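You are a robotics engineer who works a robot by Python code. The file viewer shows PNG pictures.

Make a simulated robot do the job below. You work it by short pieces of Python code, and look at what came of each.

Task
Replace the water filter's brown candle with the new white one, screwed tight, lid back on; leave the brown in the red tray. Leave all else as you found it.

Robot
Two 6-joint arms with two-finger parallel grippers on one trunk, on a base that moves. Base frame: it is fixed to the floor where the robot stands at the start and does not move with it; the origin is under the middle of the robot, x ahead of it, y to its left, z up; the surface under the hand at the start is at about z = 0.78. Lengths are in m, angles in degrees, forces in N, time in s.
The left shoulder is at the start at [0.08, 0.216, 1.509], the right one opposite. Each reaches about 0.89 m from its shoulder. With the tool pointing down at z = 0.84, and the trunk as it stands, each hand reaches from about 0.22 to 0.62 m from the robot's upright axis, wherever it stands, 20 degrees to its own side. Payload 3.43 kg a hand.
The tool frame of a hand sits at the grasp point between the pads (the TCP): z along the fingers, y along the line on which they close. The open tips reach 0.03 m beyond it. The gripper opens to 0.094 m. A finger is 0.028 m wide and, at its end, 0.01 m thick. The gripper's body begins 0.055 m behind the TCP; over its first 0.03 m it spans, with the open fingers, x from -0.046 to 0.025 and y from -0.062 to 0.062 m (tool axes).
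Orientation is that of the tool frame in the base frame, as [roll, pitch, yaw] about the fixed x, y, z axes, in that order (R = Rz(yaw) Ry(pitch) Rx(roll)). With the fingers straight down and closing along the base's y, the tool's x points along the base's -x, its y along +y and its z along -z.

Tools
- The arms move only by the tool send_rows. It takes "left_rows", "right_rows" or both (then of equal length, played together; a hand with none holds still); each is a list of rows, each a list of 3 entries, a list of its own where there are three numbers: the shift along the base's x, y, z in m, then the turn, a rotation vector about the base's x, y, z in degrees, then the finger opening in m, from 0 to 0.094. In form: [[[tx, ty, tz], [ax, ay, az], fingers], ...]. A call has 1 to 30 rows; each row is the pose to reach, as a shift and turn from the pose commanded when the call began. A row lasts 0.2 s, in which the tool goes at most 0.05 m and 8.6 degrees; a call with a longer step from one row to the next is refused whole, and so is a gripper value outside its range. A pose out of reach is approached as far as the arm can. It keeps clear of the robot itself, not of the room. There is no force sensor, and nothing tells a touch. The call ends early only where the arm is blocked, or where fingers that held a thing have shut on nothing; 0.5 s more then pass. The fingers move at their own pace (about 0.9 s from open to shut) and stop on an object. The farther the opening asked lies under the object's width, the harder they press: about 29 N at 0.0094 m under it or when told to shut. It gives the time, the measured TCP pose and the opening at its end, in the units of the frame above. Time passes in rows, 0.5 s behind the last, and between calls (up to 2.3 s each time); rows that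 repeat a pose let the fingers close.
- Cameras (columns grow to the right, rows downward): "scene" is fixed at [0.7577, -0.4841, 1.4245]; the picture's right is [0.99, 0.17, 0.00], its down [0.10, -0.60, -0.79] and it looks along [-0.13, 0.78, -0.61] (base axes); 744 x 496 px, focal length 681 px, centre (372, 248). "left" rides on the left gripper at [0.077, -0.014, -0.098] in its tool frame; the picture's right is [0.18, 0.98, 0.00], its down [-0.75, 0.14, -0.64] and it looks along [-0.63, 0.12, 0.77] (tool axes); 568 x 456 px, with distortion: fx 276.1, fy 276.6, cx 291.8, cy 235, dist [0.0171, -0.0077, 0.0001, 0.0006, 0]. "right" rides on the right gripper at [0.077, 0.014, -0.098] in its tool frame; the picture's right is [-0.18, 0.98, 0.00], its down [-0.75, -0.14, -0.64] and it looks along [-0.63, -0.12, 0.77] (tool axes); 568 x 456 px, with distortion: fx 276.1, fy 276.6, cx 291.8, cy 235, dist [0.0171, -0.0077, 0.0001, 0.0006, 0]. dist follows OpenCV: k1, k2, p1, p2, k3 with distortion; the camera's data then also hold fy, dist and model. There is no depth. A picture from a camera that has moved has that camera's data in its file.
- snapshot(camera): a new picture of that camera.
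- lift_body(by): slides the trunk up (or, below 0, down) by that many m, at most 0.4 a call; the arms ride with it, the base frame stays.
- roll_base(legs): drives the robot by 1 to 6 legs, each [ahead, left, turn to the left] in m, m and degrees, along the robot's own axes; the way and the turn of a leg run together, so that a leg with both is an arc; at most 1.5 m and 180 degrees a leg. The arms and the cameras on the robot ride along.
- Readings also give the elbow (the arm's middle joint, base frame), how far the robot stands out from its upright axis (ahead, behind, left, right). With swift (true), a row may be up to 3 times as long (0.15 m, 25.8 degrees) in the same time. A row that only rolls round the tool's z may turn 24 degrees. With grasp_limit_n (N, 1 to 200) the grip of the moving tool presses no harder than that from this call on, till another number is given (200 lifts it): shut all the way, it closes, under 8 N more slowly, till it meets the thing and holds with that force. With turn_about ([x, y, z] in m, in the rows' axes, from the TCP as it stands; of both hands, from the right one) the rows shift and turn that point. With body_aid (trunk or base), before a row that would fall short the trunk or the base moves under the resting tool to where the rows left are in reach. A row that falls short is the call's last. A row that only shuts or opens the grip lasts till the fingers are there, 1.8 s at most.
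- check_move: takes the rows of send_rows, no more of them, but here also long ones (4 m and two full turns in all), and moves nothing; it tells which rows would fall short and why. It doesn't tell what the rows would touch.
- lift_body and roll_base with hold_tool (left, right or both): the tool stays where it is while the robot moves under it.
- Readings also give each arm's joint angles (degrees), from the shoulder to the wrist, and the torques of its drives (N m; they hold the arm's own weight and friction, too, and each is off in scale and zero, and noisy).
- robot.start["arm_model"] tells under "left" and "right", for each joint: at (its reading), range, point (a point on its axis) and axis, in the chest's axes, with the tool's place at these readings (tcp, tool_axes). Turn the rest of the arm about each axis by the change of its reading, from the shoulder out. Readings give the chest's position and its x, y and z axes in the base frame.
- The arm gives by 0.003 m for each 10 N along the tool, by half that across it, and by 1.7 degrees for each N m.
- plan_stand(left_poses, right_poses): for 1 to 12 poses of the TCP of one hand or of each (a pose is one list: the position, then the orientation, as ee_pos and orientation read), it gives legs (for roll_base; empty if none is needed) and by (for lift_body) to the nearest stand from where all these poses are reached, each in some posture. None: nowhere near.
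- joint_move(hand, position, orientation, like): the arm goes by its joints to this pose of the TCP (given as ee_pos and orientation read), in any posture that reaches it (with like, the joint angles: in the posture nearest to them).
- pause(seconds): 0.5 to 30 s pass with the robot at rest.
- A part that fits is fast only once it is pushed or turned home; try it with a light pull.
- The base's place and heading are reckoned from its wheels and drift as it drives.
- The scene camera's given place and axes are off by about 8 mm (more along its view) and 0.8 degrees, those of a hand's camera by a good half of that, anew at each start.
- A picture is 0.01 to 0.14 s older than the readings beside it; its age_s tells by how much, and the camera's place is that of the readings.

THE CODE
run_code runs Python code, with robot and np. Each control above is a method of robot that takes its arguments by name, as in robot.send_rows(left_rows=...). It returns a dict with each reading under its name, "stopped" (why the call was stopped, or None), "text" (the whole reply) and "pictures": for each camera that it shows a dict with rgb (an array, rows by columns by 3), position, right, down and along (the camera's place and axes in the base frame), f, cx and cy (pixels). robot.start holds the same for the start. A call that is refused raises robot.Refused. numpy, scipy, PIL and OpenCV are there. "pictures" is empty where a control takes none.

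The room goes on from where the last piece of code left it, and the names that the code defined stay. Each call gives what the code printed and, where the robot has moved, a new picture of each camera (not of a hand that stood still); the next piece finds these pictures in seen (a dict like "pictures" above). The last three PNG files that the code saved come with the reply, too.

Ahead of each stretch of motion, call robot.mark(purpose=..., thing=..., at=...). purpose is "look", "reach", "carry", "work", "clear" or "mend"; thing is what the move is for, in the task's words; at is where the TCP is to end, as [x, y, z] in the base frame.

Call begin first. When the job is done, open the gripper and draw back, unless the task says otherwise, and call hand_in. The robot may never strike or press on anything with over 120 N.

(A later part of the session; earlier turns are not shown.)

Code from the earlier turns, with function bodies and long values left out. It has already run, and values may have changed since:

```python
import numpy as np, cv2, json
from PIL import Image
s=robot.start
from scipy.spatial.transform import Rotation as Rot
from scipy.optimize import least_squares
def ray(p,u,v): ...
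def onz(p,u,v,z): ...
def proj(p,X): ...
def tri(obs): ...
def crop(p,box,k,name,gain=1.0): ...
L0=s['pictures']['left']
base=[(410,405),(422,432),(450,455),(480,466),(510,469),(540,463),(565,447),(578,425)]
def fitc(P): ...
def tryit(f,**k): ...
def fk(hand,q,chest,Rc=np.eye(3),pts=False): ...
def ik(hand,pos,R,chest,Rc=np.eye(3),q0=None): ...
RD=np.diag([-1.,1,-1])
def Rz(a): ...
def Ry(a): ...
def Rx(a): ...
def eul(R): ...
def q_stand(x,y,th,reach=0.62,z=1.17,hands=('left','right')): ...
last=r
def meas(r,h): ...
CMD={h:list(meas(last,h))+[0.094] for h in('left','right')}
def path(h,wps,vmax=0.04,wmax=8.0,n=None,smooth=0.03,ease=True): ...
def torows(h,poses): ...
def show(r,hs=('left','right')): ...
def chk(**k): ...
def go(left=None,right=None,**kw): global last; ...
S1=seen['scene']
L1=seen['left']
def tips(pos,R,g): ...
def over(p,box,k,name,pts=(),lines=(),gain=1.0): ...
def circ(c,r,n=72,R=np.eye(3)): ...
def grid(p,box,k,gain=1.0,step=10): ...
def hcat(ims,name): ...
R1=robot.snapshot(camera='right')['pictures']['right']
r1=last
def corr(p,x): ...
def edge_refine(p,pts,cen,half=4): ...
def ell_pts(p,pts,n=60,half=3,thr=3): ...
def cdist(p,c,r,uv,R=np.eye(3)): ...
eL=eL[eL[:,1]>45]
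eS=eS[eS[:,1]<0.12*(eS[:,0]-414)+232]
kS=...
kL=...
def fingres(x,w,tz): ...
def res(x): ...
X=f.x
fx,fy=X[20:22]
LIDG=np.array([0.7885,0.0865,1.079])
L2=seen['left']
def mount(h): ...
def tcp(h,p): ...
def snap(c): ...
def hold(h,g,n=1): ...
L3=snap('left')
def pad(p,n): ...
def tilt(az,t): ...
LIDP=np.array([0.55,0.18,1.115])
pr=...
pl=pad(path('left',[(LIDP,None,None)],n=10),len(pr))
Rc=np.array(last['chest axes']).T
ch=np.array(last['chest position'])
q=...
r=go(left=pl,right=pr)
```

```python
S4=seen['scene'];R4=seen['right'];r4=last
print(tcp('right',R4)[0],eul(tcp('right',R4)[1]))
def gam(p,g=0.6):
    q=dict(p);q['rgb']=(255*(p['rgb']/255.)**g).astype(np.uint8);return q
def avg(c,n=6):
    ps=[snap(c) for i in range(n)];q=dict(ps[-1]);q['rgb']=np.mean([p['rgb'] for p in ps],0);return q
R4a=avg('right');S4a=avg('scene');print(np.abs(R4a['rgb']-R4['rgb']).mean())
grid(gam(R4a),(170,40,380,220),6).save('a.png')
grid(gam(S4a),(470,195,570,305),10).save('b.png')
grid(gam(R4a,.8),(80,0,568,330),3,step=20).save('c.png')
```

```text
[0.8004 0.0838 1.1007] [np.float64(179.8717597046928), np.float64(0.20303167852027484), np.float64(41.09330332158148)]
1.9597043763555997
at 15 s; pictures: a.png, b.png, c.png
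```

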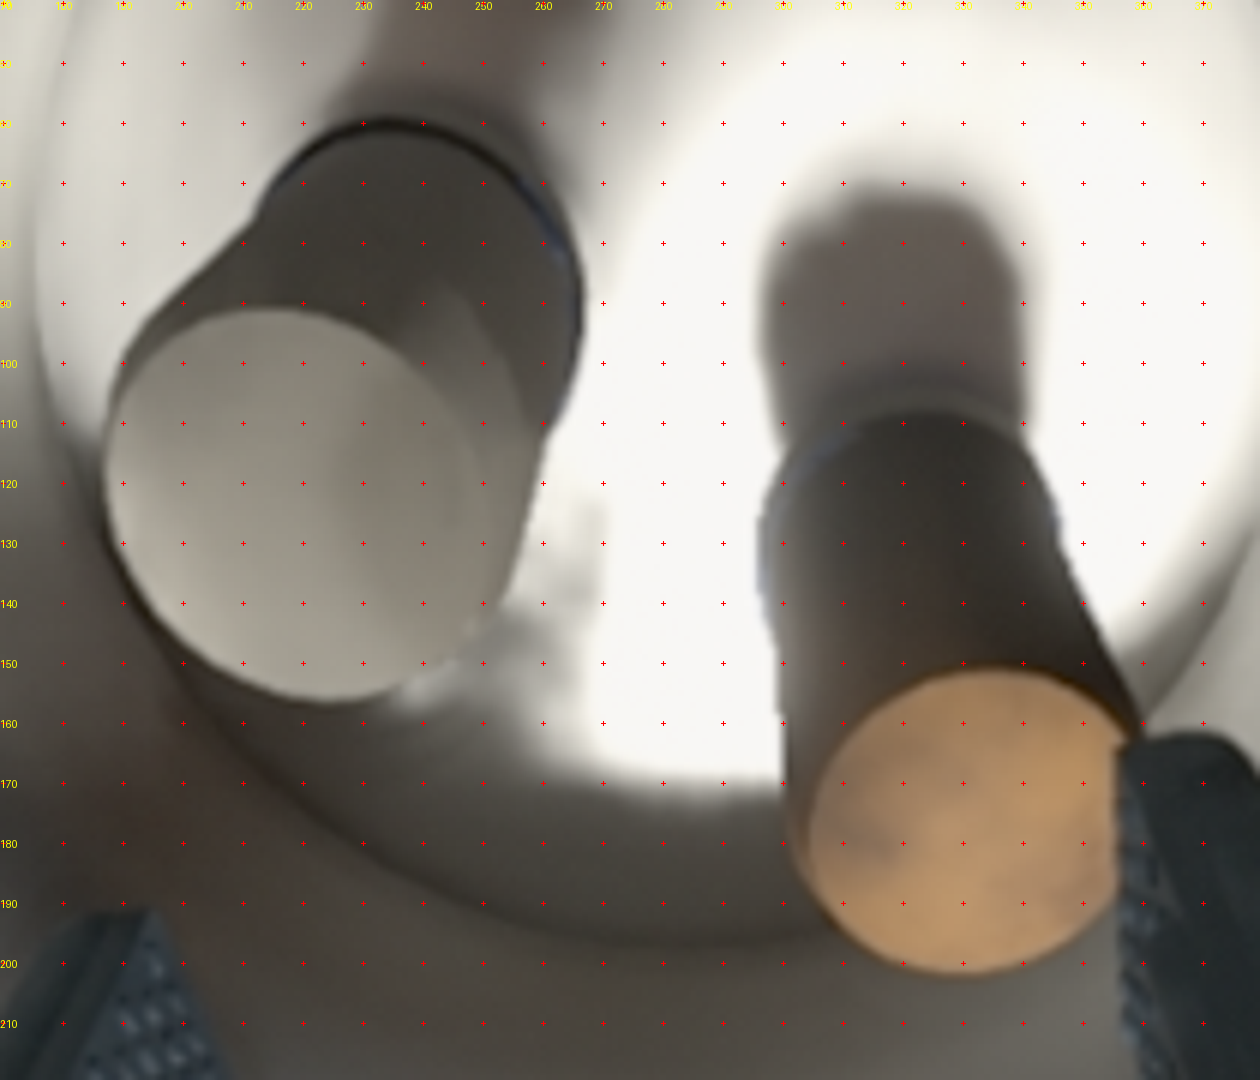

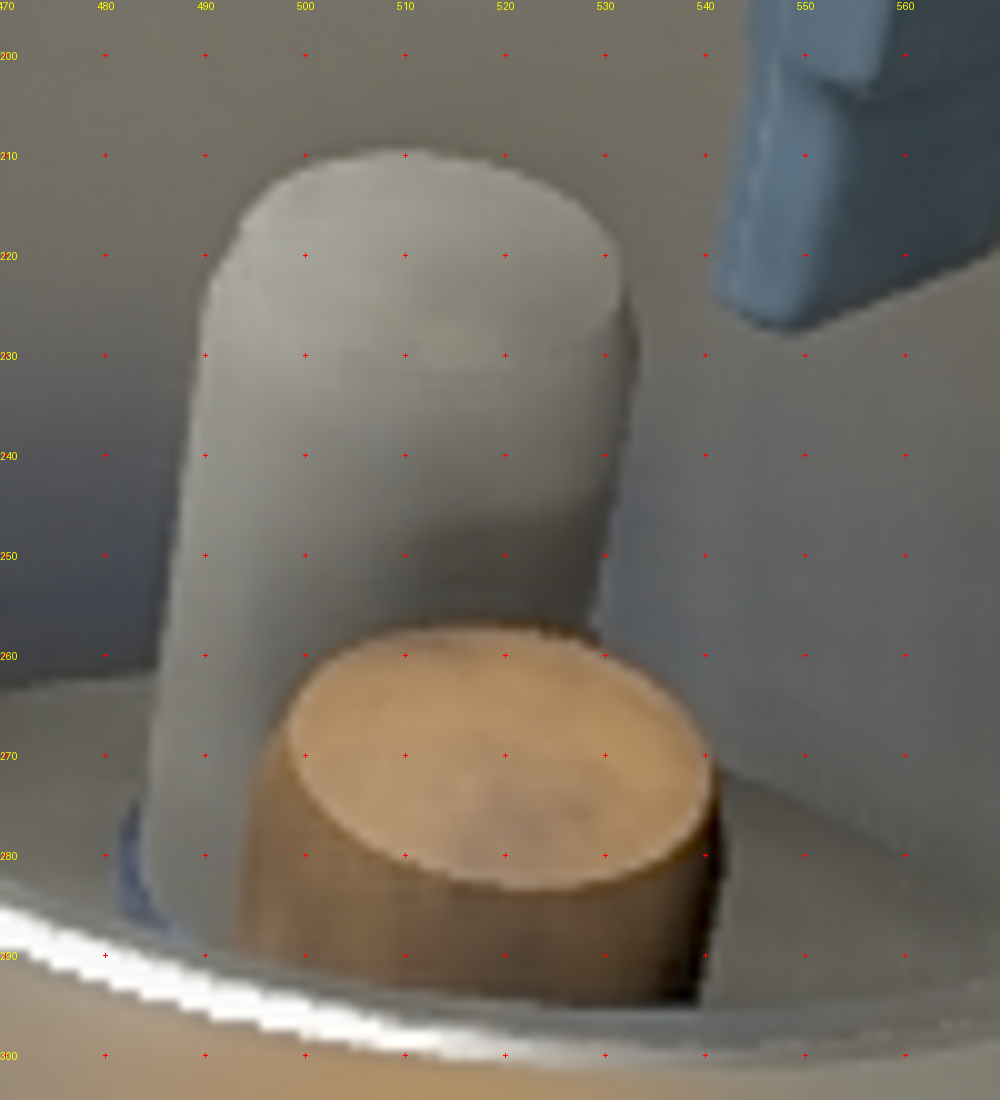

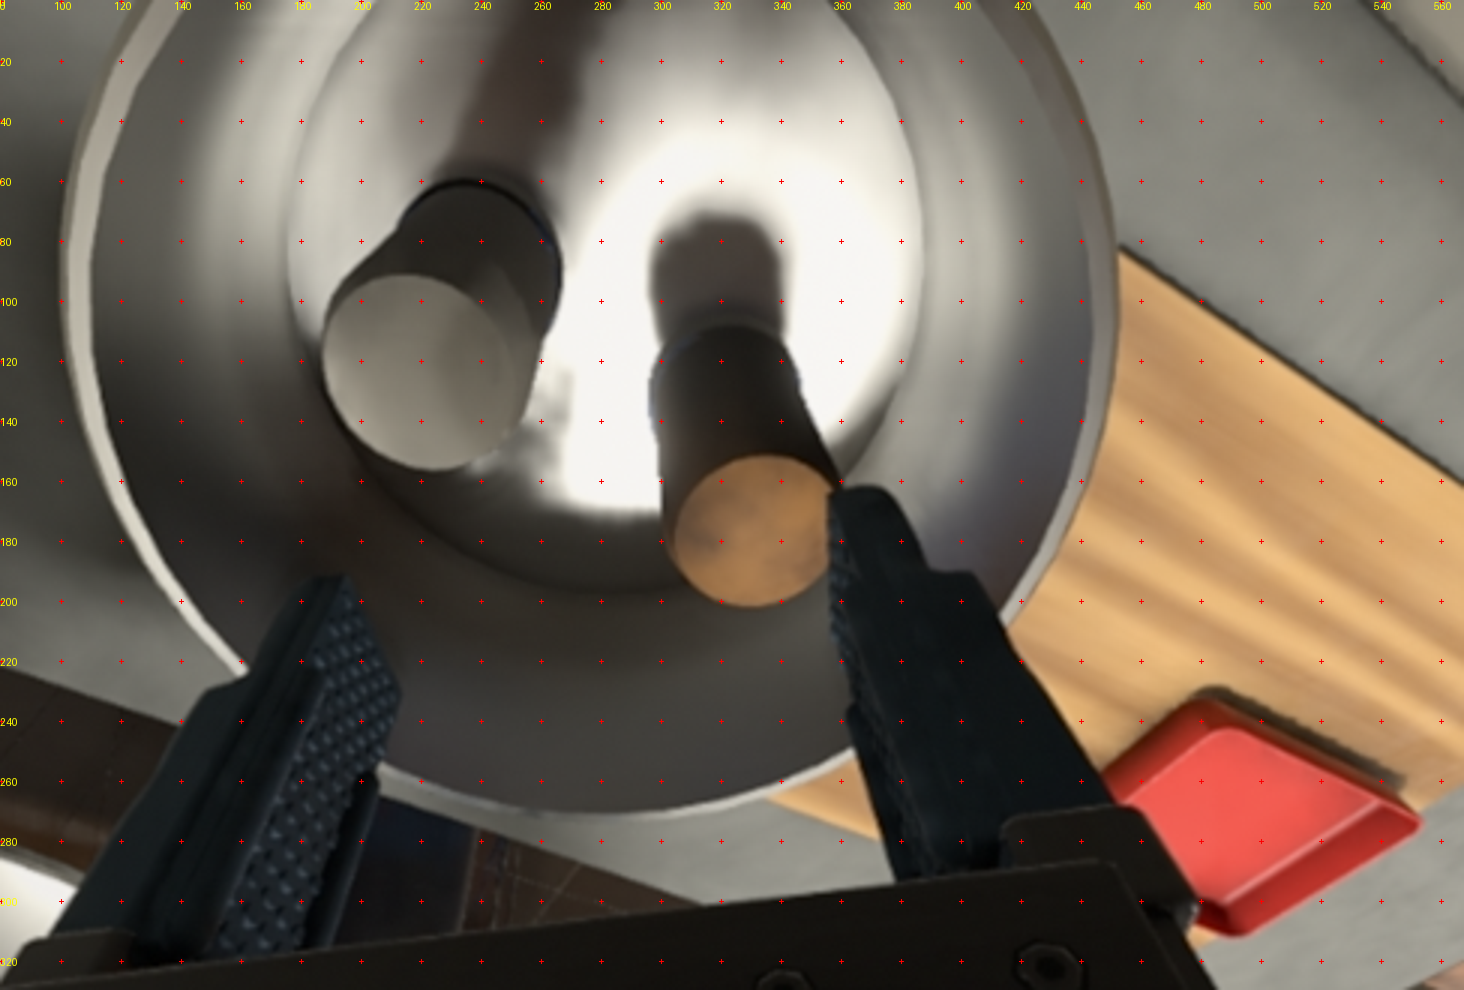

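```python
def frame(h,p,r,cmd):
    a,Ra=tcp(h,p);b,Rb=meas(r,h)
    pos=(a+b)/2 if cmd is None else (a+b+2*np.array(cmd))/4
    return dict(h=h,p=p,pos=pos,R=Rot.from_matrix([Ra,Rb]).mean().as_matrix(),g=r[h+'_opening'])
def fcam(F,c,d=np.zeros(6)):
    m,A=mount(F['h']);R=Rot.from_rotvec(d[3:]).as_matrix()@F['R'];pos=F['pos']+d[:3]
    q=dict(F['p']);q['position']=pos+R@m;q['right'],q['down'],q['along']=(R@A).T
    return corr(q,c),pos,R
FR={'L1':frame('left',L1,r1,[0.722,0.09,1.122]),'R1':frame('right',R1,r1,None),'R4':frame('right',R4a,r4,CMD['right'][0]),'L0':frame('left',L0,s,None)}
c4=lambda L:[(80+x/3-.5,y/3-.5) for x,y in L]
brR=ell_pts(R4a,[(304.3,180),(310,163),(322,153.5),(335,150.8),(350,156),(355,188),(345,197.5),(329,201.6),(312,196)],40,2);brR=brR[brR[:,0]<352]
brS=ell_pts(S4a,[(498.3,267),(504,260),(517,257),(532,261),(540.7,272),(535,280.5),(523,283.3),(506,278)],30,1.5)
grR=ell_pts(R4a,[(187,120),(193,101),(213,91),(235,97),(248,120),(245,147),(224,156.3),(200,148)],30,2);grR=grR[(grR[:,0]<235)]
grS=[(493.5,217),(499,211.5),(510,209.3),(522,212),(531.5,220.5),(516,231.5)]
rimR=ell_pts(R4a,c4([(150,5),(90,125),(60,280),(80,440),(150,590),(235,690),(400,803),(600,829),(800,783),(1020,600),(1090,460),(1120,300),(1095,150),(1030,10)]),70,3)
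rimR=rimR[((rimR[:,0]<155)|((rimR[:,0]>210)&(rimR[:,0]<355))|(rimR[:,0]>418))]
flR=c4([(288,260),(310,130),(375,10),(375,462),(480,560),(600,592),(880,430),(922,260),(905,130),(845,5)])
baseB=[(296,130),(299,118),(345.5,124),(343,118)]
baseG=[(215,69),(224,61.5),(235,59),(248,62.5),(260,73),(266.5,90),(264,105)]
names=['w','tz','fx','fy','lz','lr','kz','kr','cz','br','bx','by','tz2','tr','gx','gy','rz','rr','flz','flr']
p0=dict(zip(names,[.0128,.03,.799,.084,1.0345,.104,1.0687,.017,.78,.1026,.8,.045,1.015,.018,.8,.125,1.033,.103,.91,.097]))
fk_=['L1','R1','R4']
def res2(x):
    cs,cl,cr=x[:6],x[6:12],x[12:18];P=dict(zip(names,x[18:18+len(names)]));dd=dict(zip(fk_,x[18+len(names):].reshape(-1,6)));o=[]
    C={k:fcam(F,cl if F['h']=='left' else cr,dd.get(k,np.zeros(6))) for k,F in FR.items()};cS=corr(S1,cs)
    for k,scene,g,obs in[('L1',1,.0701,[(-1,1,485.6,137.6),(1,1,466.4,153.4),(-1,-1,468.9,174.1)]),
        ('R1',1,.094,[(-1,1,186,378.3),(-1,-1,141,466.5)]),('R4',1,.0808,[(-1,1,540.5,223.5)]),
        ('L1',0,.0701,[(1,-1,225.2,160.3),(1,1,366.8,183.2),(-1,1,350.6,225.2)]),
        ('L0',0,.0938,[(1,-1,199.8,155.2),(-1,-1,201.3,203),(1,1,389,186.5),(-1,1,370.2,227.2)]),
        ('R1',0,.094,[(1,-1,183.8,192.8),(-1,-1,202.5,232.5),(1,1,368.8,161),(-1,1,368.7,209.5)])]:
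        cam,p,R=C[k]
        for sx,sy,u,v in obs:o+=list((proj(cS if scene else cam,p+R@np.array([sx*P['w'],sy*g/2,P['tz']]))[0]-[u,v])/1.0)
    o+=list(cs[:3]/[.006,.006,.01])+list(cs[3:]/np.radians(.7))
    for c in(cl,cr):o+=list(c[:3]/[.003,.003,.005])+list(c[3:]/np.radians(.4))
    for d in dd.values():o+=list(d[:3]/.0007)+list(d[3:]/np.radians(.12))
    o+=[(P['w']-.013)/.001,(P['tz']-.03)/.001,(P['cz']-.78)/.01,(P['flr']-P['rr']+.006)/.002,(P['lz']-P['rz']-.002)/.002]
    cL=C['L1'][0];cR=C['R4'][0];c=lambda z:[P['fx'],P['fy'],P[z]]
    for cam,cc,rr,uv,sg in[(cS,c('lz'),P['lr'],eS,1.5),(cL,c('lz'),P['lr'],eL,2),(cS,c('kz'),P['kr'],kS,.8),(cL,c('kz'),P['kr'],kL,.8),(cS,c('cz'),P['br'],base,1),
        (cR,c('rz'),P['rr'],rimR,2),(cR,c('flz'),P['flr'],flR,1.5),(cR,[P['bx'],P['by'],P['tz2']],P['tr'],brR,1),(cS,[P['bx'],P['by'],P['tz2']],P['tr'],brS,1),
        (cR,[P['gx'],P['gy'],P['tz2']],P['tr'],grR,1.5),(cS,[P['gx'],P['gy'],P['tz2']],P['tr'],grS,1)]:
        o+=list(cdist(cam,cc,rr,uv)/sg)
    return np.array(o)
f=least_squares(res2,np.r_[X[:18],list(p0.values()),np.zeros(18)],x_scale=.001,loss='soft_l1');X2=f.x
P=dict(zip(names,X2[18:]));sd=np.sqrt(np.diag(np.linalg.inv(f.jac.T@f.jac)))
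print(X2[:18].reshape(3,6));print({k:(round(float(v),4),round(float(e),4)) for (k,v),e in zip(P.items(),sd[18:])});print(np.round(f.fun[:36],1),np.abs(f.fun).max())
CS,CL,CR=X2[:6],X2[6:12],X2[12:18]
cR=fcam(FR['R4'],CR,X2[-6:])[0];cS=corr(S4a,CS)
for nm,uv,c in(('B',baseB,(P['bx'],P['by'])),('G',baseG,(P['gx'],P['gy']))):
    g=least_squares(lambda q:cdist(cR,[*c,q[0]],q[1],uv),[.92,.023],x_scale=.001);print(nm,g.x,g.fun)
print('tray rim',[onz(cR,u,v,.815) for u,v in c4([(1195,695),(1425,822),(1240,940),(1100,772)])])
print('tray floor',[onz(cR,u,v,.795) for u,v in c4([(1215,722),(1378,802),(1225,905)])])
cR1=fcam(FR['R1'],CR)[0]
over(gam(cR),(170,40,380,220),6,'a.png',(),[circ([P[a],P[b],z],rr) for a,b in(('bx','by'),('gx','gy')) for z,rr in((P['tz2'],P['tr']),(P['tz2']-.007,.0215),(P['flz']+.012,.0235),(P['flz'],.0235))])
over(gam(cS),(470,195,570,305),10,'b.png',(),[circ([P[a],P[b],z],rr) for a,b in(('bx','by'),('gx','gy')) for z,rr in((P['tz2'],P['tr']),(P['tz2']-.007,.0215),(P['flz']+.012,.0235),(P['flz'],.0235))])
```

```text
[[-0.0066 -0.0091 -0.0006  0.0015 -0.0036  0.0048]
 [-0.0004 -0.0011  0.0041  0.0019 -0.0033  0.0045]
 [ 0.0059 -0.0034  0.0019  0.004   0.0087 -0.0031]]
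{'w': (0.0135, 0.0002), 'tz': (0.0296, 0.0009), 'fx': (0.8, 0.0008), 'fy': (0.0847, 0.0007), 'lz': (1.0337, 0.0011), 'lr': (0.104, 0.0005), 'kz': (1.0678, 0.001), 'kr': (0.0169, 0.0003), 'cz': (0.7823, 0.0024), 'br': (0.1029, 0.0011), 'bx': (0.8031, 0.0007), 'by': (0.044, 0.0007), 'tz2': (1.0145, 0.001), 'tr': (0.02, 0.0001), 'gx': (0.7963, 0.0008), 'gy': (0.1271, 0.0008), 'rz': (1.0313, 0.0018), 'rr': (0.1024, 0.0009), 'flz': (0.9109, 0.0052), 'flr': (0.0985, 0.0017)}
[-0.1  0.2 -0.1  0.1 -0.1 -0.5 -0.9  1.6  0.1 -0.8  0.1 -0.4  0.5 -0.7
 -0.1 -0.1 -0.7 -0.3  0.2  0.1  0.4  0.   0.   0.2 -0.3  0.6 -0.4 -0.2
  0.8  0.1  0.   1.   0.1 -1.3 -1.1 -1.5] 2.868437139109567
B [0.9182 0.0245] [-0.2572  0.2443  0.3985 -0.3759]
G [0.9278 0.0244] [ 0.431   0.1562  0.0505 -0.1102  0.0282 -0.0011 -0.6846]
tray rim [array([ 0.7754, -0.3241,  0.815 ]), array([ 0.7841, -0.5549,  0.815 ]), array([ 0.6368, -0.5714,  0.815 ]), array([ 0.7043, -0.3282,  0.815 ])]
tray floor [array([ 0.7628, -0.3782,  0.795 ]), array([ 0.7741, -0.5412,  0.795 ]), array([ 0.6474, -0.5552,  0.795 ])]
at 15 s; pictures: a.png, b.png
```

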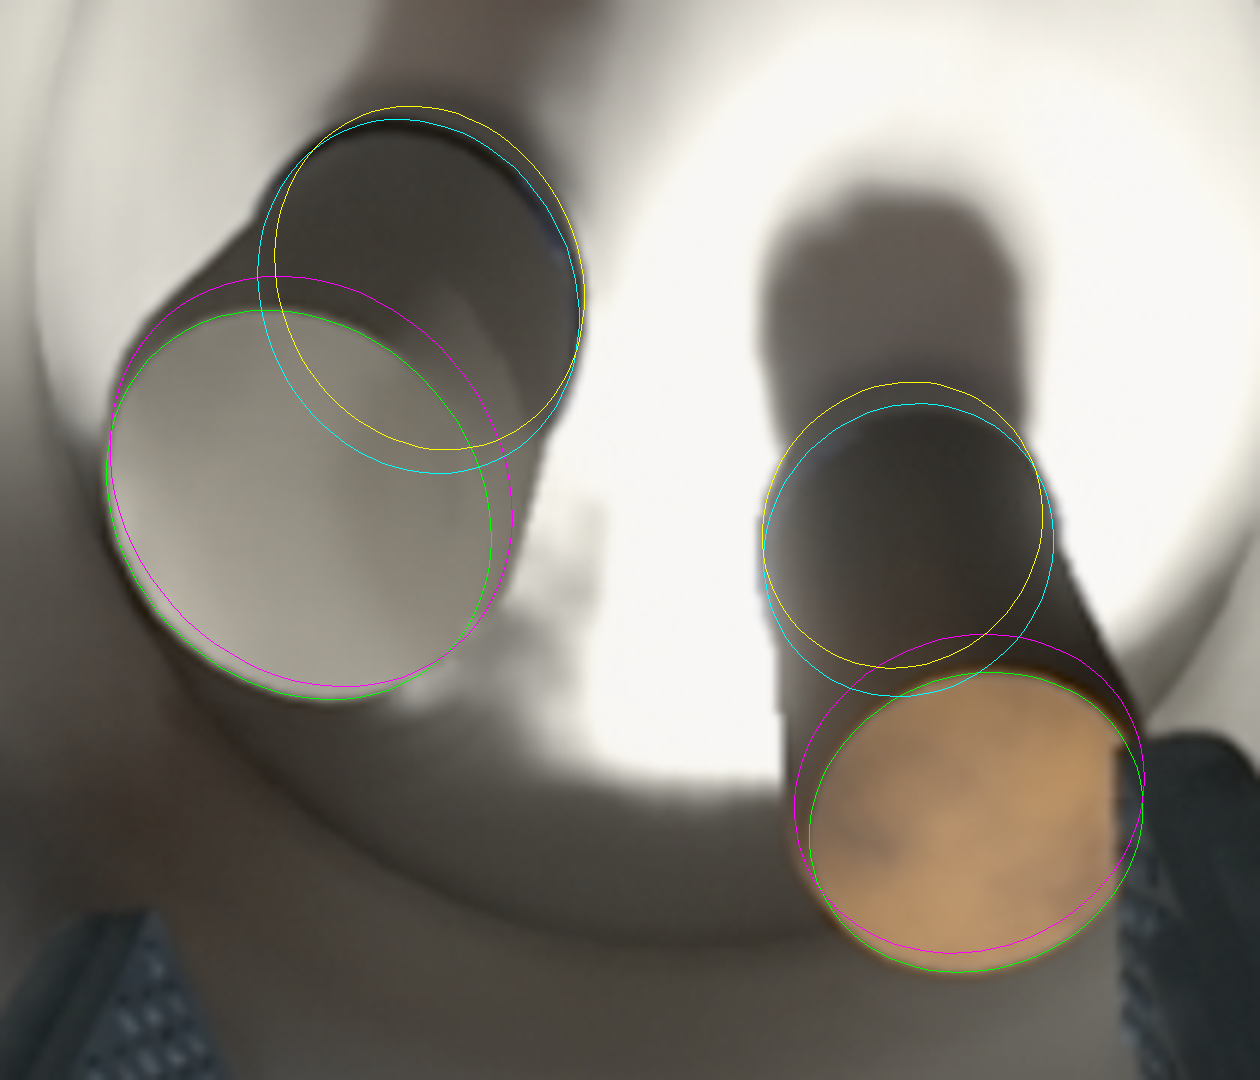

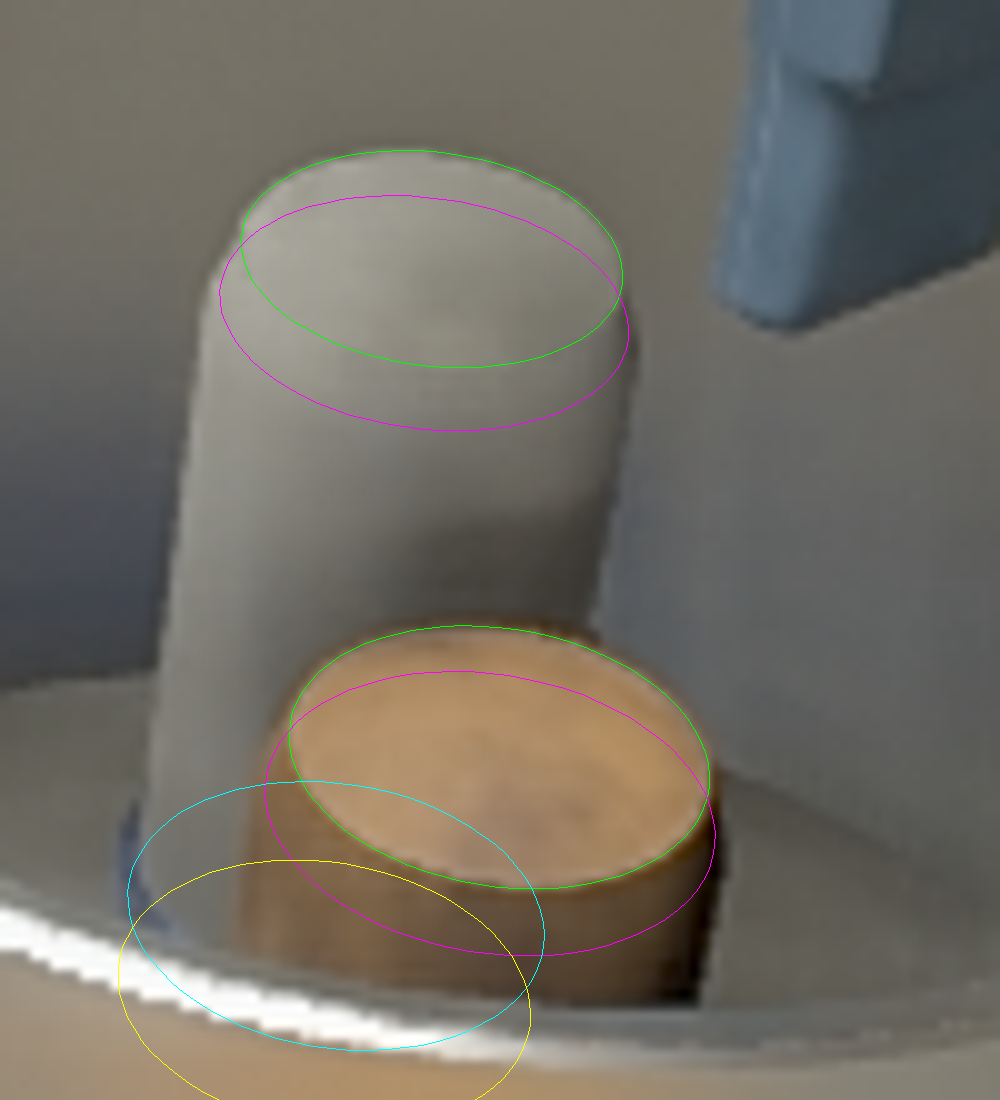

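```python
B=np.array([0.8028,0.0440]);GZ=1.005
pr=path('right',[([*B,1.068],None,0.061),([*B,GZ],None,0.061)],vmax=0.02,smooth=0.012)
for p in pr:print(p[0],p[2])
chk(right=pr)
robot.mark(purpose="reach",thing="brown candle",at=[*B,GZ])
r=go(right=pr)
R5=avg('right');S5=avg('scene');r5=r;print(tcp('right',R5)[0],eul(tcp('right',R5)[1]))
grid(gam(R5),(180,110,400,330),5).save('a.png')
grid(gam(S5),(450,170,600,320),7).save('b.png')
```

```text
[0.7996 0.0779 1.0951] 0.0771156727020422
[0.8007 0.0665 1.086 ] 0.07166749891701078
[0.8019 0.053  1.0752] 0.06525788269932678
[0.8027 0.0448 1.0618] 0.061
[0.8028 0.044  1.0449] 0.061
[0.8028 0.044  1.0275] 0.061
[0.8028 0.044  1.0128] 0.061
[0.8028 0.044  1.005 ] 0.061
every row is in reach
t 17.0 stopped None chest [0.0814, -0.0201, 1.5073]
right [0.8025, 0.0446, 1.0046] [179.9, 0.2, 41.2] 0.0605 
   q [2.5, 49.1, 0.0, 31.5, -0.2, -80.7, 161.1] tq [-0.34, 27.02, -0.06, 6.71, -0.01, -0.13, 0.04] 
   cmd [0.8028 0.044  1.005 ] [180.   0.  41.]
[0.8033 0.0431 1.0063] [np.float64(179.82574667651366), np.float64(0.2556043000899838), np.float64(41.08413183273526)]
at 17 s; pictures: scene, right, a.png, b.png
```

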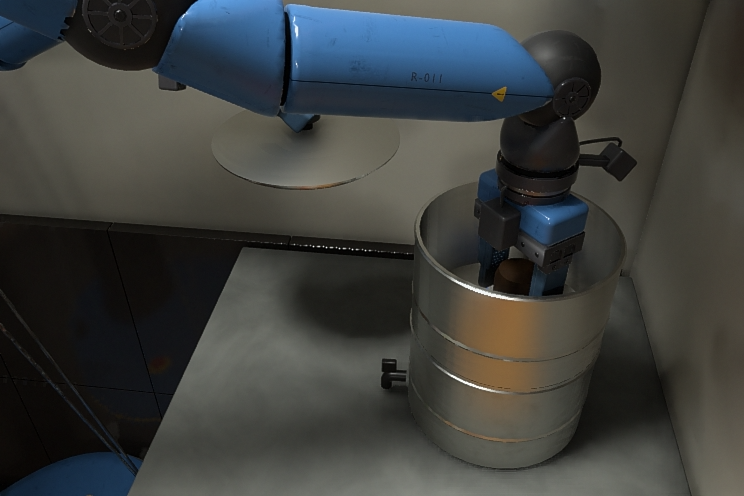

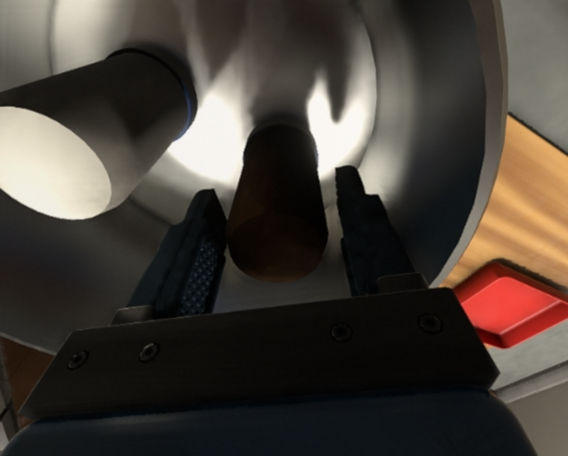

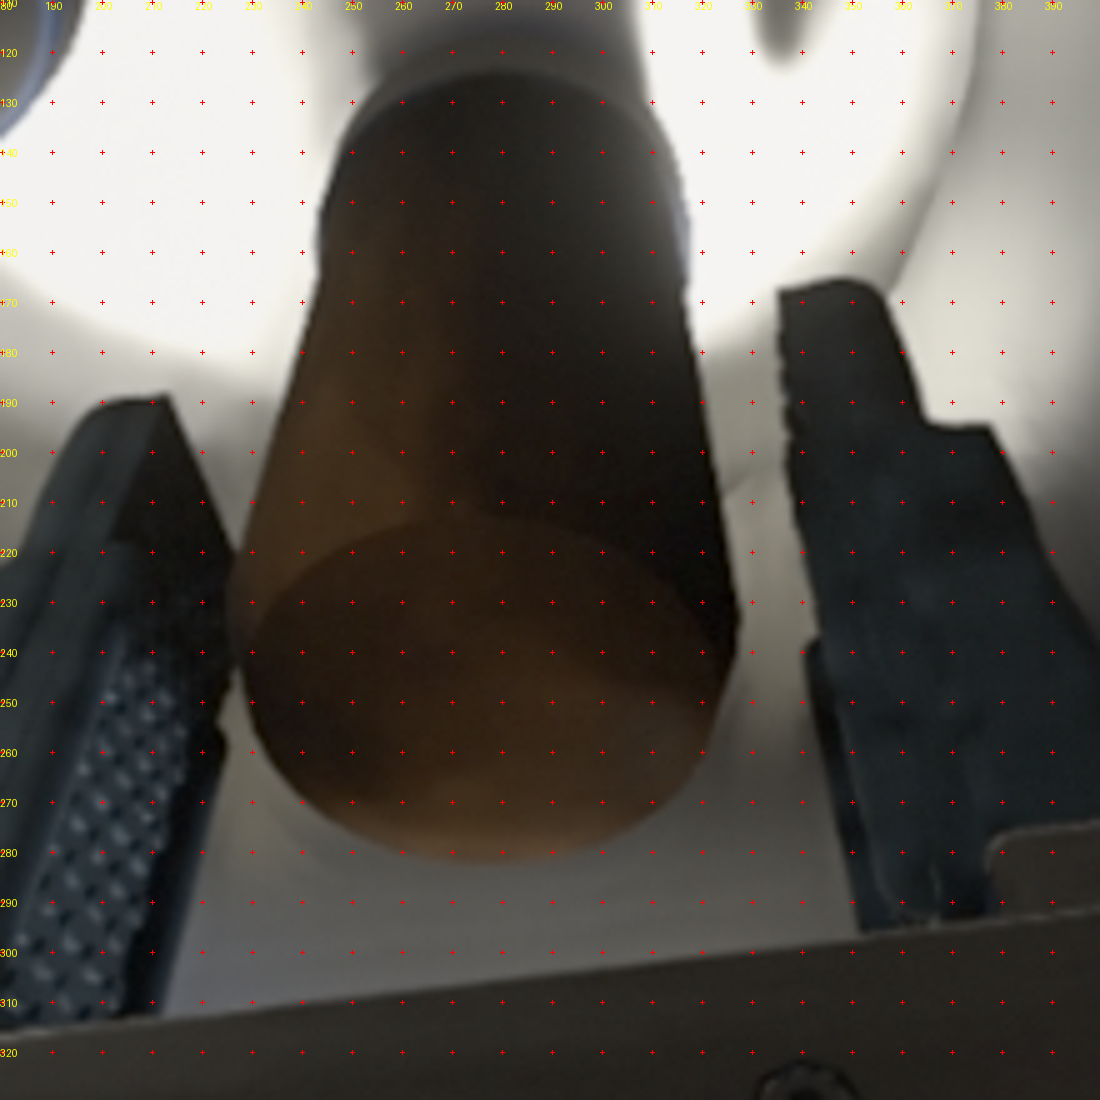

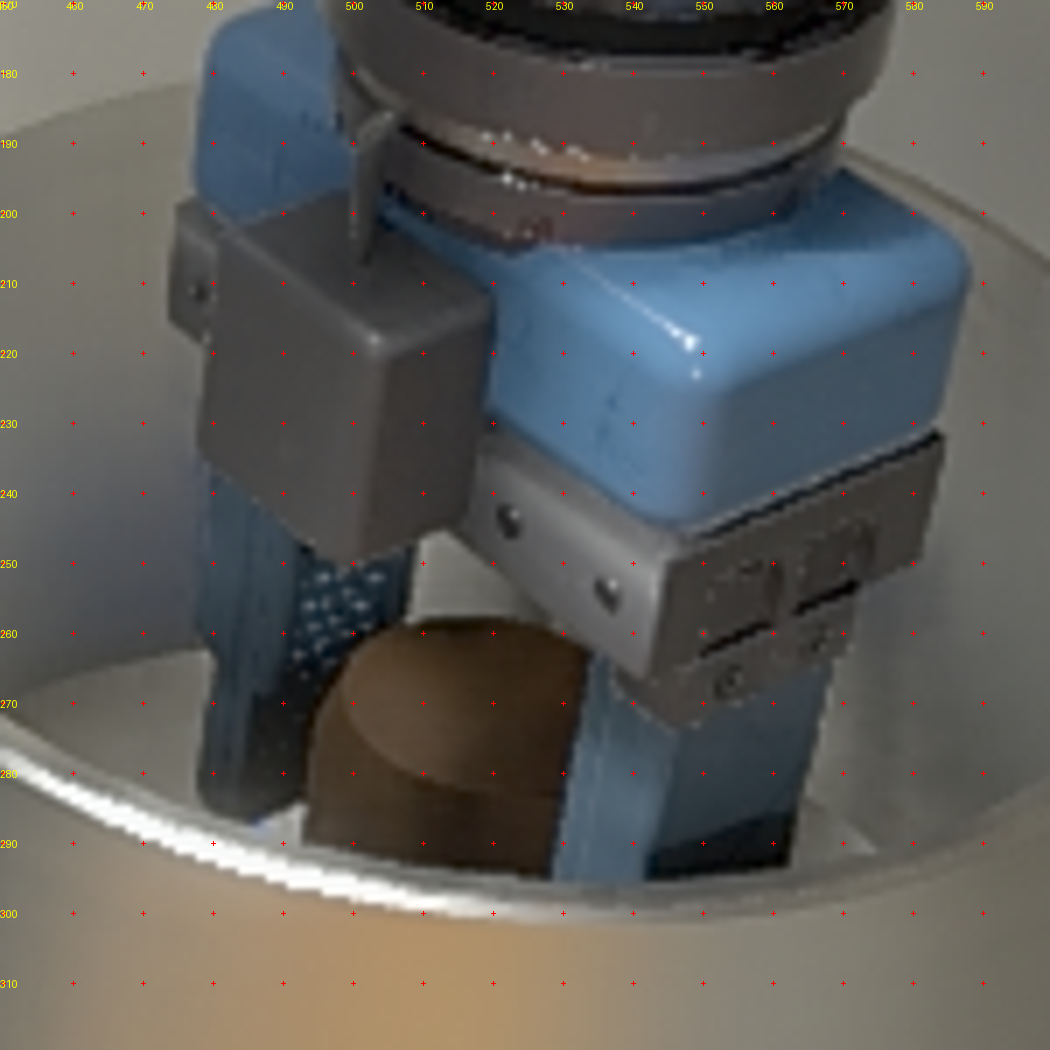

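```python
def toolcam(p,h='right'):
    m,A=mount(h);q=dict(p);q['position']=m;q['right'],q['down'],q['along']=A.T
    return corr(q,CR if h=='right' else CL)
t5=toolcam(gam(R5))
top5=ell_pts(t5,[(228.5,245),(235,228),(255,216),(280,212.5),(305,218),(320,232),(324,248),(314,268),(296,279),(276,282.3),(250,277),(234,263)],48,2,1.5)
def fit_top(cam,uv,r=None,x0=(0,0,-.01)):
    if r is None: g=least_squares(lambda q:cdist(cam,[q[0],q[1],x0[2]],q[2],uv),[x0[0],x0[1],.02],x_scale=.001,loss='soft_l1')
    else: g=least_squares(lambda q:cdist(cam,q,r,uv),x0,x_scale=.001,loss='soft_l1')
    return g.x,np.std(g.fun)
print(len(top5),fit_top(t5,top5,0.02),fit_top(t5,top5,None,(0,0,-0.0092)))
over(t5,(180,110,400,330),5,'a.png',tips(np.zeros(3),np.eye(3),.0605),[circ([0,0,z],rr) for z,rr in((-.0092,.02),(-.001,.023),(.08,.025),(.094,.025))])
```

```text
46 (array([-0.001 ,  0.0001, -0.0082]), np.float64(0.4000249519480589)) (array([-0.0001,  0.0004,  0.0198]), np.float64(0.40002495206888145))
at 17 s; pictures: a.png
```

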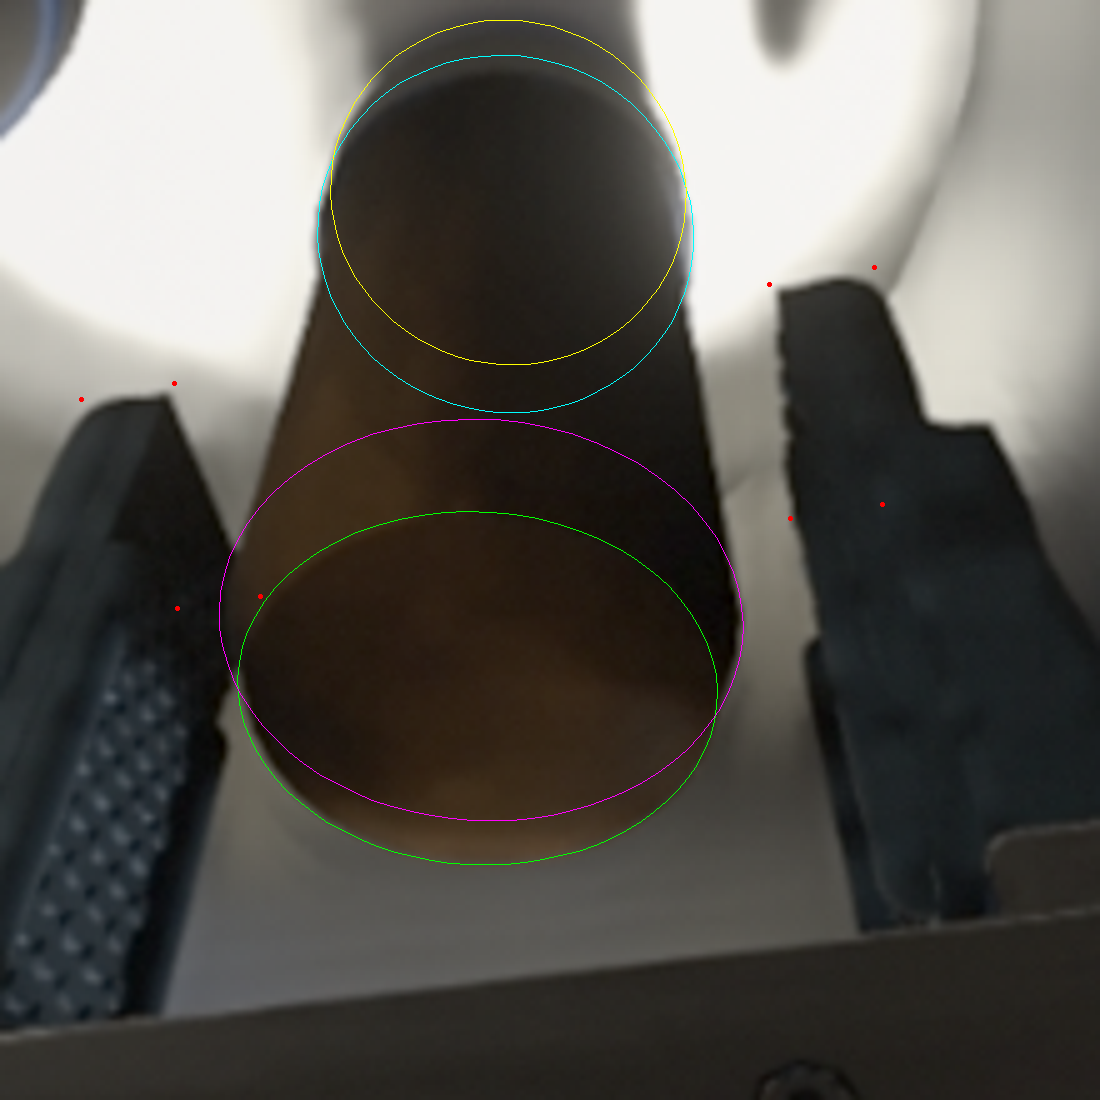

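```python
def roll(deg,dz=0.0,step=15,g=None,h='right',**kw):
    global last
    n=max(1,int(np.ceil(abs(deg)/step)));g=CMD[h][2] if g is None else g
    rows=[[[0,0,float(dz*(i+1)/n)],[0,0,float(deg*(i+1)/n)],float(g)] for i in range(n)]
    r=robot.send_rows(**{h+'_rows':rows},**kw)
    CMD[h]=[CMD[h][0]+[0,0,dz],Rz(deg)@CMD[h][1],g];last=r;show(r,[h])
    if r['stopped']:print(r['text'])
    return r
robot.mark(purpose="work",thing="brown candle",at=[*B,GZ+.003])
r=go(right=hold('right',0.0))
R6=avg('right');r6=r
r=roll(30,0.0003,step=10)
R7=avg('right');S7=avg('scene');r7=r
hcat([grid(gam(R6),(0,0,568,456),1,step=50),grid(gam(R7),(0,0,568,456),1,step=50)],'a.png')
Image.fromarray(np.clip(np.abs(S7['rgb']-S5['rgb'])*4,0,255).astype(np.uint8)).save('b.png')
```

```text
t 18.5 stopped None chest [0.0818, -0.0201, 1.5073]
right [0.8046, 0.0444, 1.0039] [179.8, 0.3, 41.1] 0.0451 
   q [2.5, 49.1, 0.0, 31.2, -0.2, -80.5, 161.1] tq [-0.85, 27.58, -0.04, 6.51, 0.17, -0.33, 0.04] 
   cmd [0.8028 0.044  1.005 ] [180.   0.  41.]
t 19.5 stopped None chest [0.0819, -0.0209, 1.5083]
right [0.8045, 0.0443, 1.0041] [180.0, 0.4, 71.0] 0.0451 
   q [2.4, 48.7, 0.0, 32.2, -0.3, -80.9, 131.3] tq [-0.38, 30.04, -0.43, 6.77, 0.13, -0.3, 0.04] 
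   cmd [0.8028 0.044  1.0053] [180.   0.  71.]
at 20 s; pictures: scene, right, a.png, b.png
```

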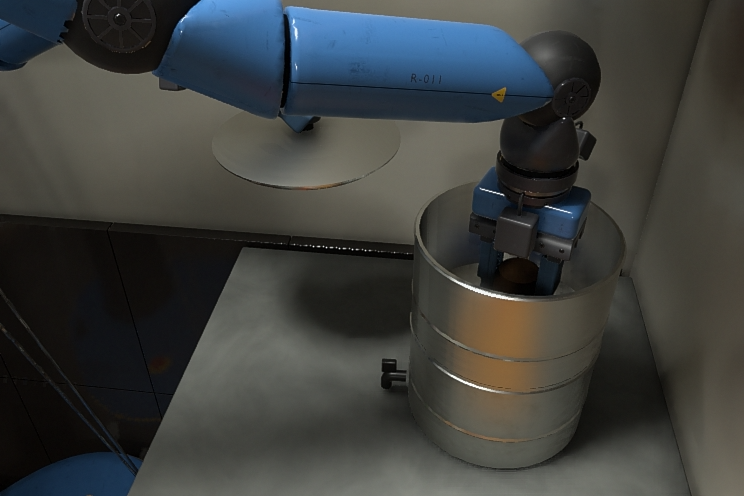

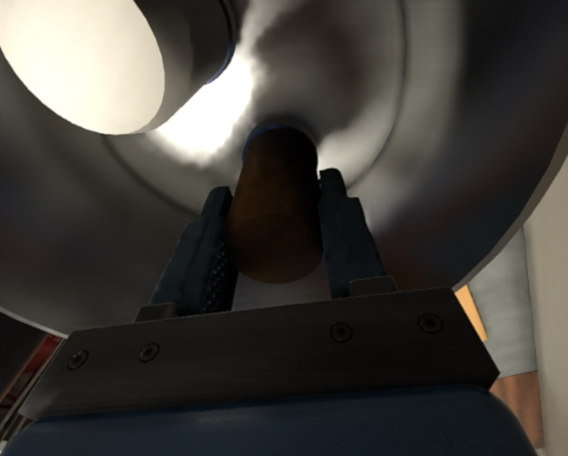

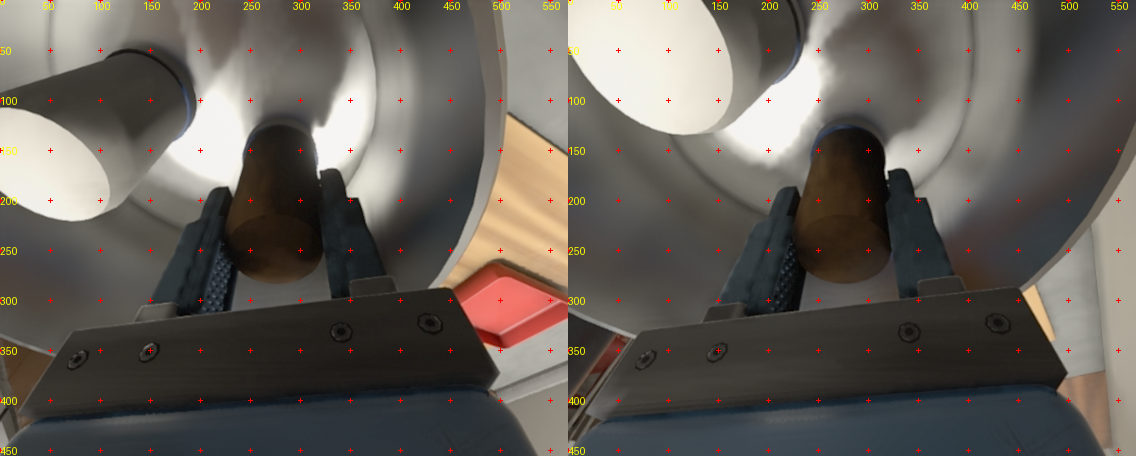

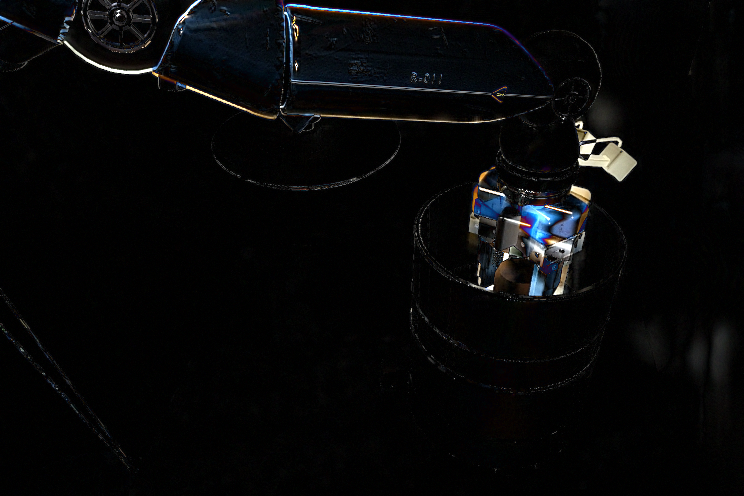

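```python
r=roll(296,0.0025,step=20)
R8=avg('right');S8=avg('scene');r8=r;print(tcp('right',R8)[0],eul(tcp('right',R8)[1]))
hcat([grid(gam(R,.45),(215,110,340,300),4) for R in(R6,R7,R8)],'a.png')
hcat([grid(gam(R,.5),(470,230,570,310),5) for R in(S5,S7,S8)],'c.png')
Image.fromarray(np.clip(np.abs(S8['rgb']-S5['rgb'])*4,0,255).astype(np.uint8)).save('b.png')
```

```text
t 22.9 stopped None chest [0.0822, -0.0209, 1.5083]
right [0.8018, 0.0449, 1.0055] [180.0, 0.3, 7.0] 0.0451 
   q [2.4, 48.6, 0.0, 32.6, 0.0, -81.5, -164.9] tq [-0.74, 32.77, -0.1, 8.39, 0.1, -0.22, -0.03] 
   cmd [0.8028 0.044  1.0078] [180.   0.   7.]
[0.8041 0.0442 1.0061] [np.float64(179.85740731630725), np.float64(0.33690774149479963), np.float64(7.106457971993402)]
at 23 s; pictures: scene, right, a.png, c.png, b.png
```

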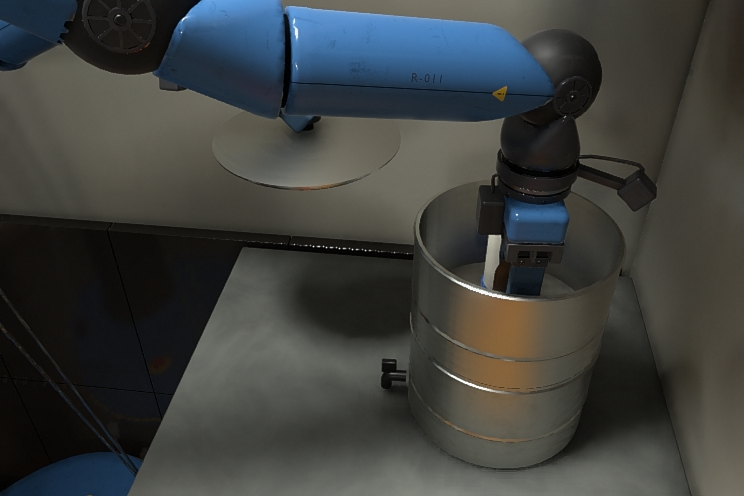

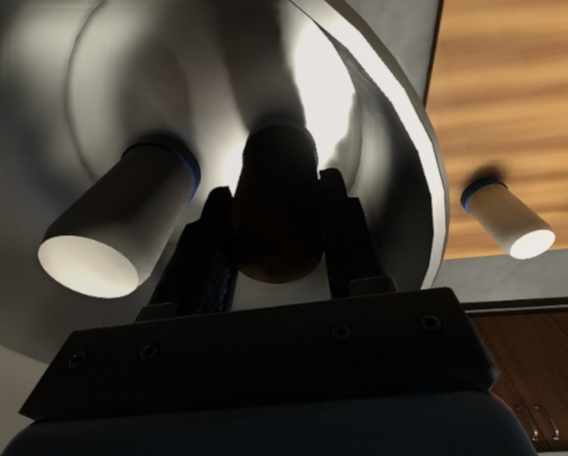

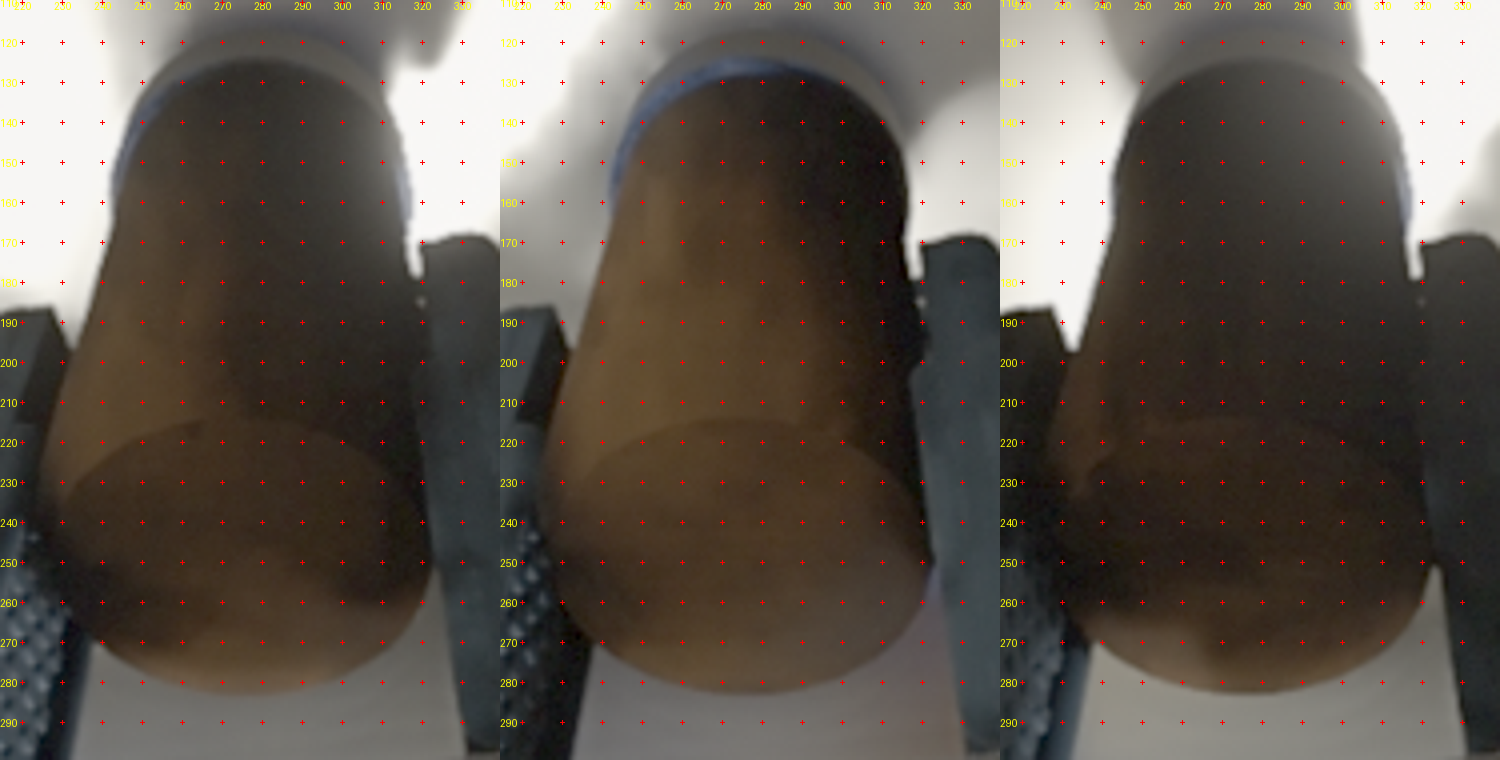

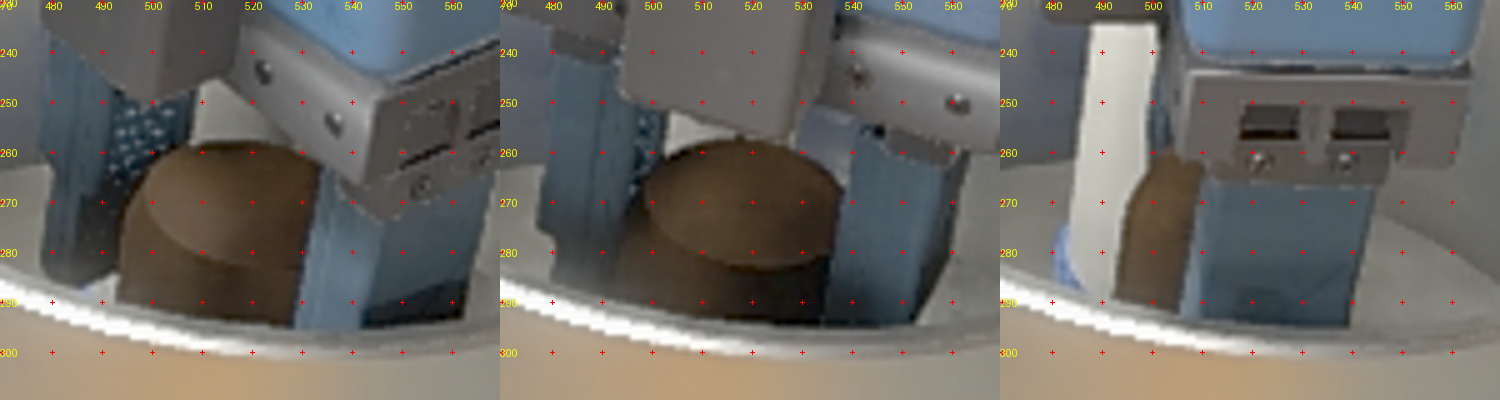

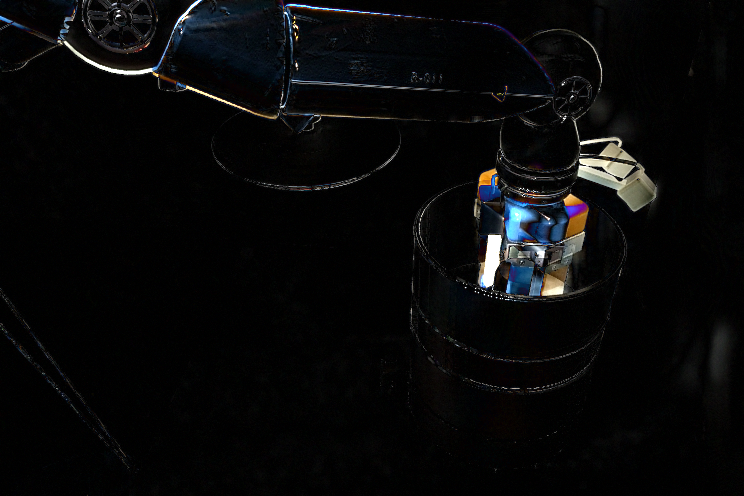

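```python
def shift(A,Bb,box):
    a=np.float32(A['rgb'][box[1]:box[3],box[0]:box[2]].mean(2));b=np.float32(Bb['rgb'][box[1]:box[3],box[0]:box[2]].mean(2))
    try:
        cc,W=cv2.findTransformECC(a,b,np.eye(2,3,dtype=np.float32),cv2.MOTION_TRANSLATION,(3,100,1e-6),None,3);return np.round(W[:,2],2)
    except Exception as e: return None
BX={'rimL':(405,200,450,280),'rimR':(595,215,640,290),'rimF':(440,280,490,310),'mid':(420,345,590,400),'tap':(375,350,415,400),'foot':(420,425,590,480),'counter':(230,230,310,270)}
def moved(A,Bb): print({k:shift(A,Bb,b) for k,b in BX.items()})
moved(S4a,S5);moved(S5,S7);moved(S5,S8)
for R in(R5,R6,R7,R8):print(tcp('right',R)[0])
FR['R8']=frame('right',R8,r8,None);c8=fcam(FR['R8'],CR)[0]
hcat([grid(R8,(450,160,568,275),6),grid(R1,(225,230,300,320),8)],'a.png')
```

```text
{'rimL': array([ 0.1 , -0.13], dtype=float32), 'rimR': array([1.34, 1.32], dtype=float32), 'rimF': array([-0.11, -0.09], dtype=float32), 'mid': array([0.57, 0.25], dtype=float32), 'tap': array([-0.07, -0.01], dtype=float32), 'foot': array([0.18, 0.1 ], dtype=float32), 'counter': array([-0.01, -0.01], dtype=float32)}
{'rimL': array([-0.27, -0.03], dtype=float32), 'rimR': array([-0.25, -0.08], dtype=float32), 'rimF': array([0.51, 0.36], dtype=float32), 'mid': array([-0.07, -0.05], dtype=float32), 'tap': array([-0.  ,  0.01], dtype=float32), 'foot': array([-0.02,  0.02], dtype=float32), 'counter': array([-0.  , -0.02], dtype=float32)}
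{'rimL': array([-0.41, -0.19], dtype=float32), 'rimR': array([-0.52, -0.22], dtype=float32), 'rimF': array([-2.31, -1.05], dtype=float32), 'mid': array([-0.11, -0.07], dtype=float32), 'tap': array([-0.03,  0.  ], dtype=float32), 'foot': array([ 0.01, -0.01], dtype=float32), 'counter': array([-0.  , -0.02], dtype=float32)}
[0.8033 0.0431 1.0063]
[0.8036 0.0437 1.0046]
[0.8044 0.0425 1.0039]
[0.8041 0.0442 1.0061]
at 23 s; pictures: a.png
```

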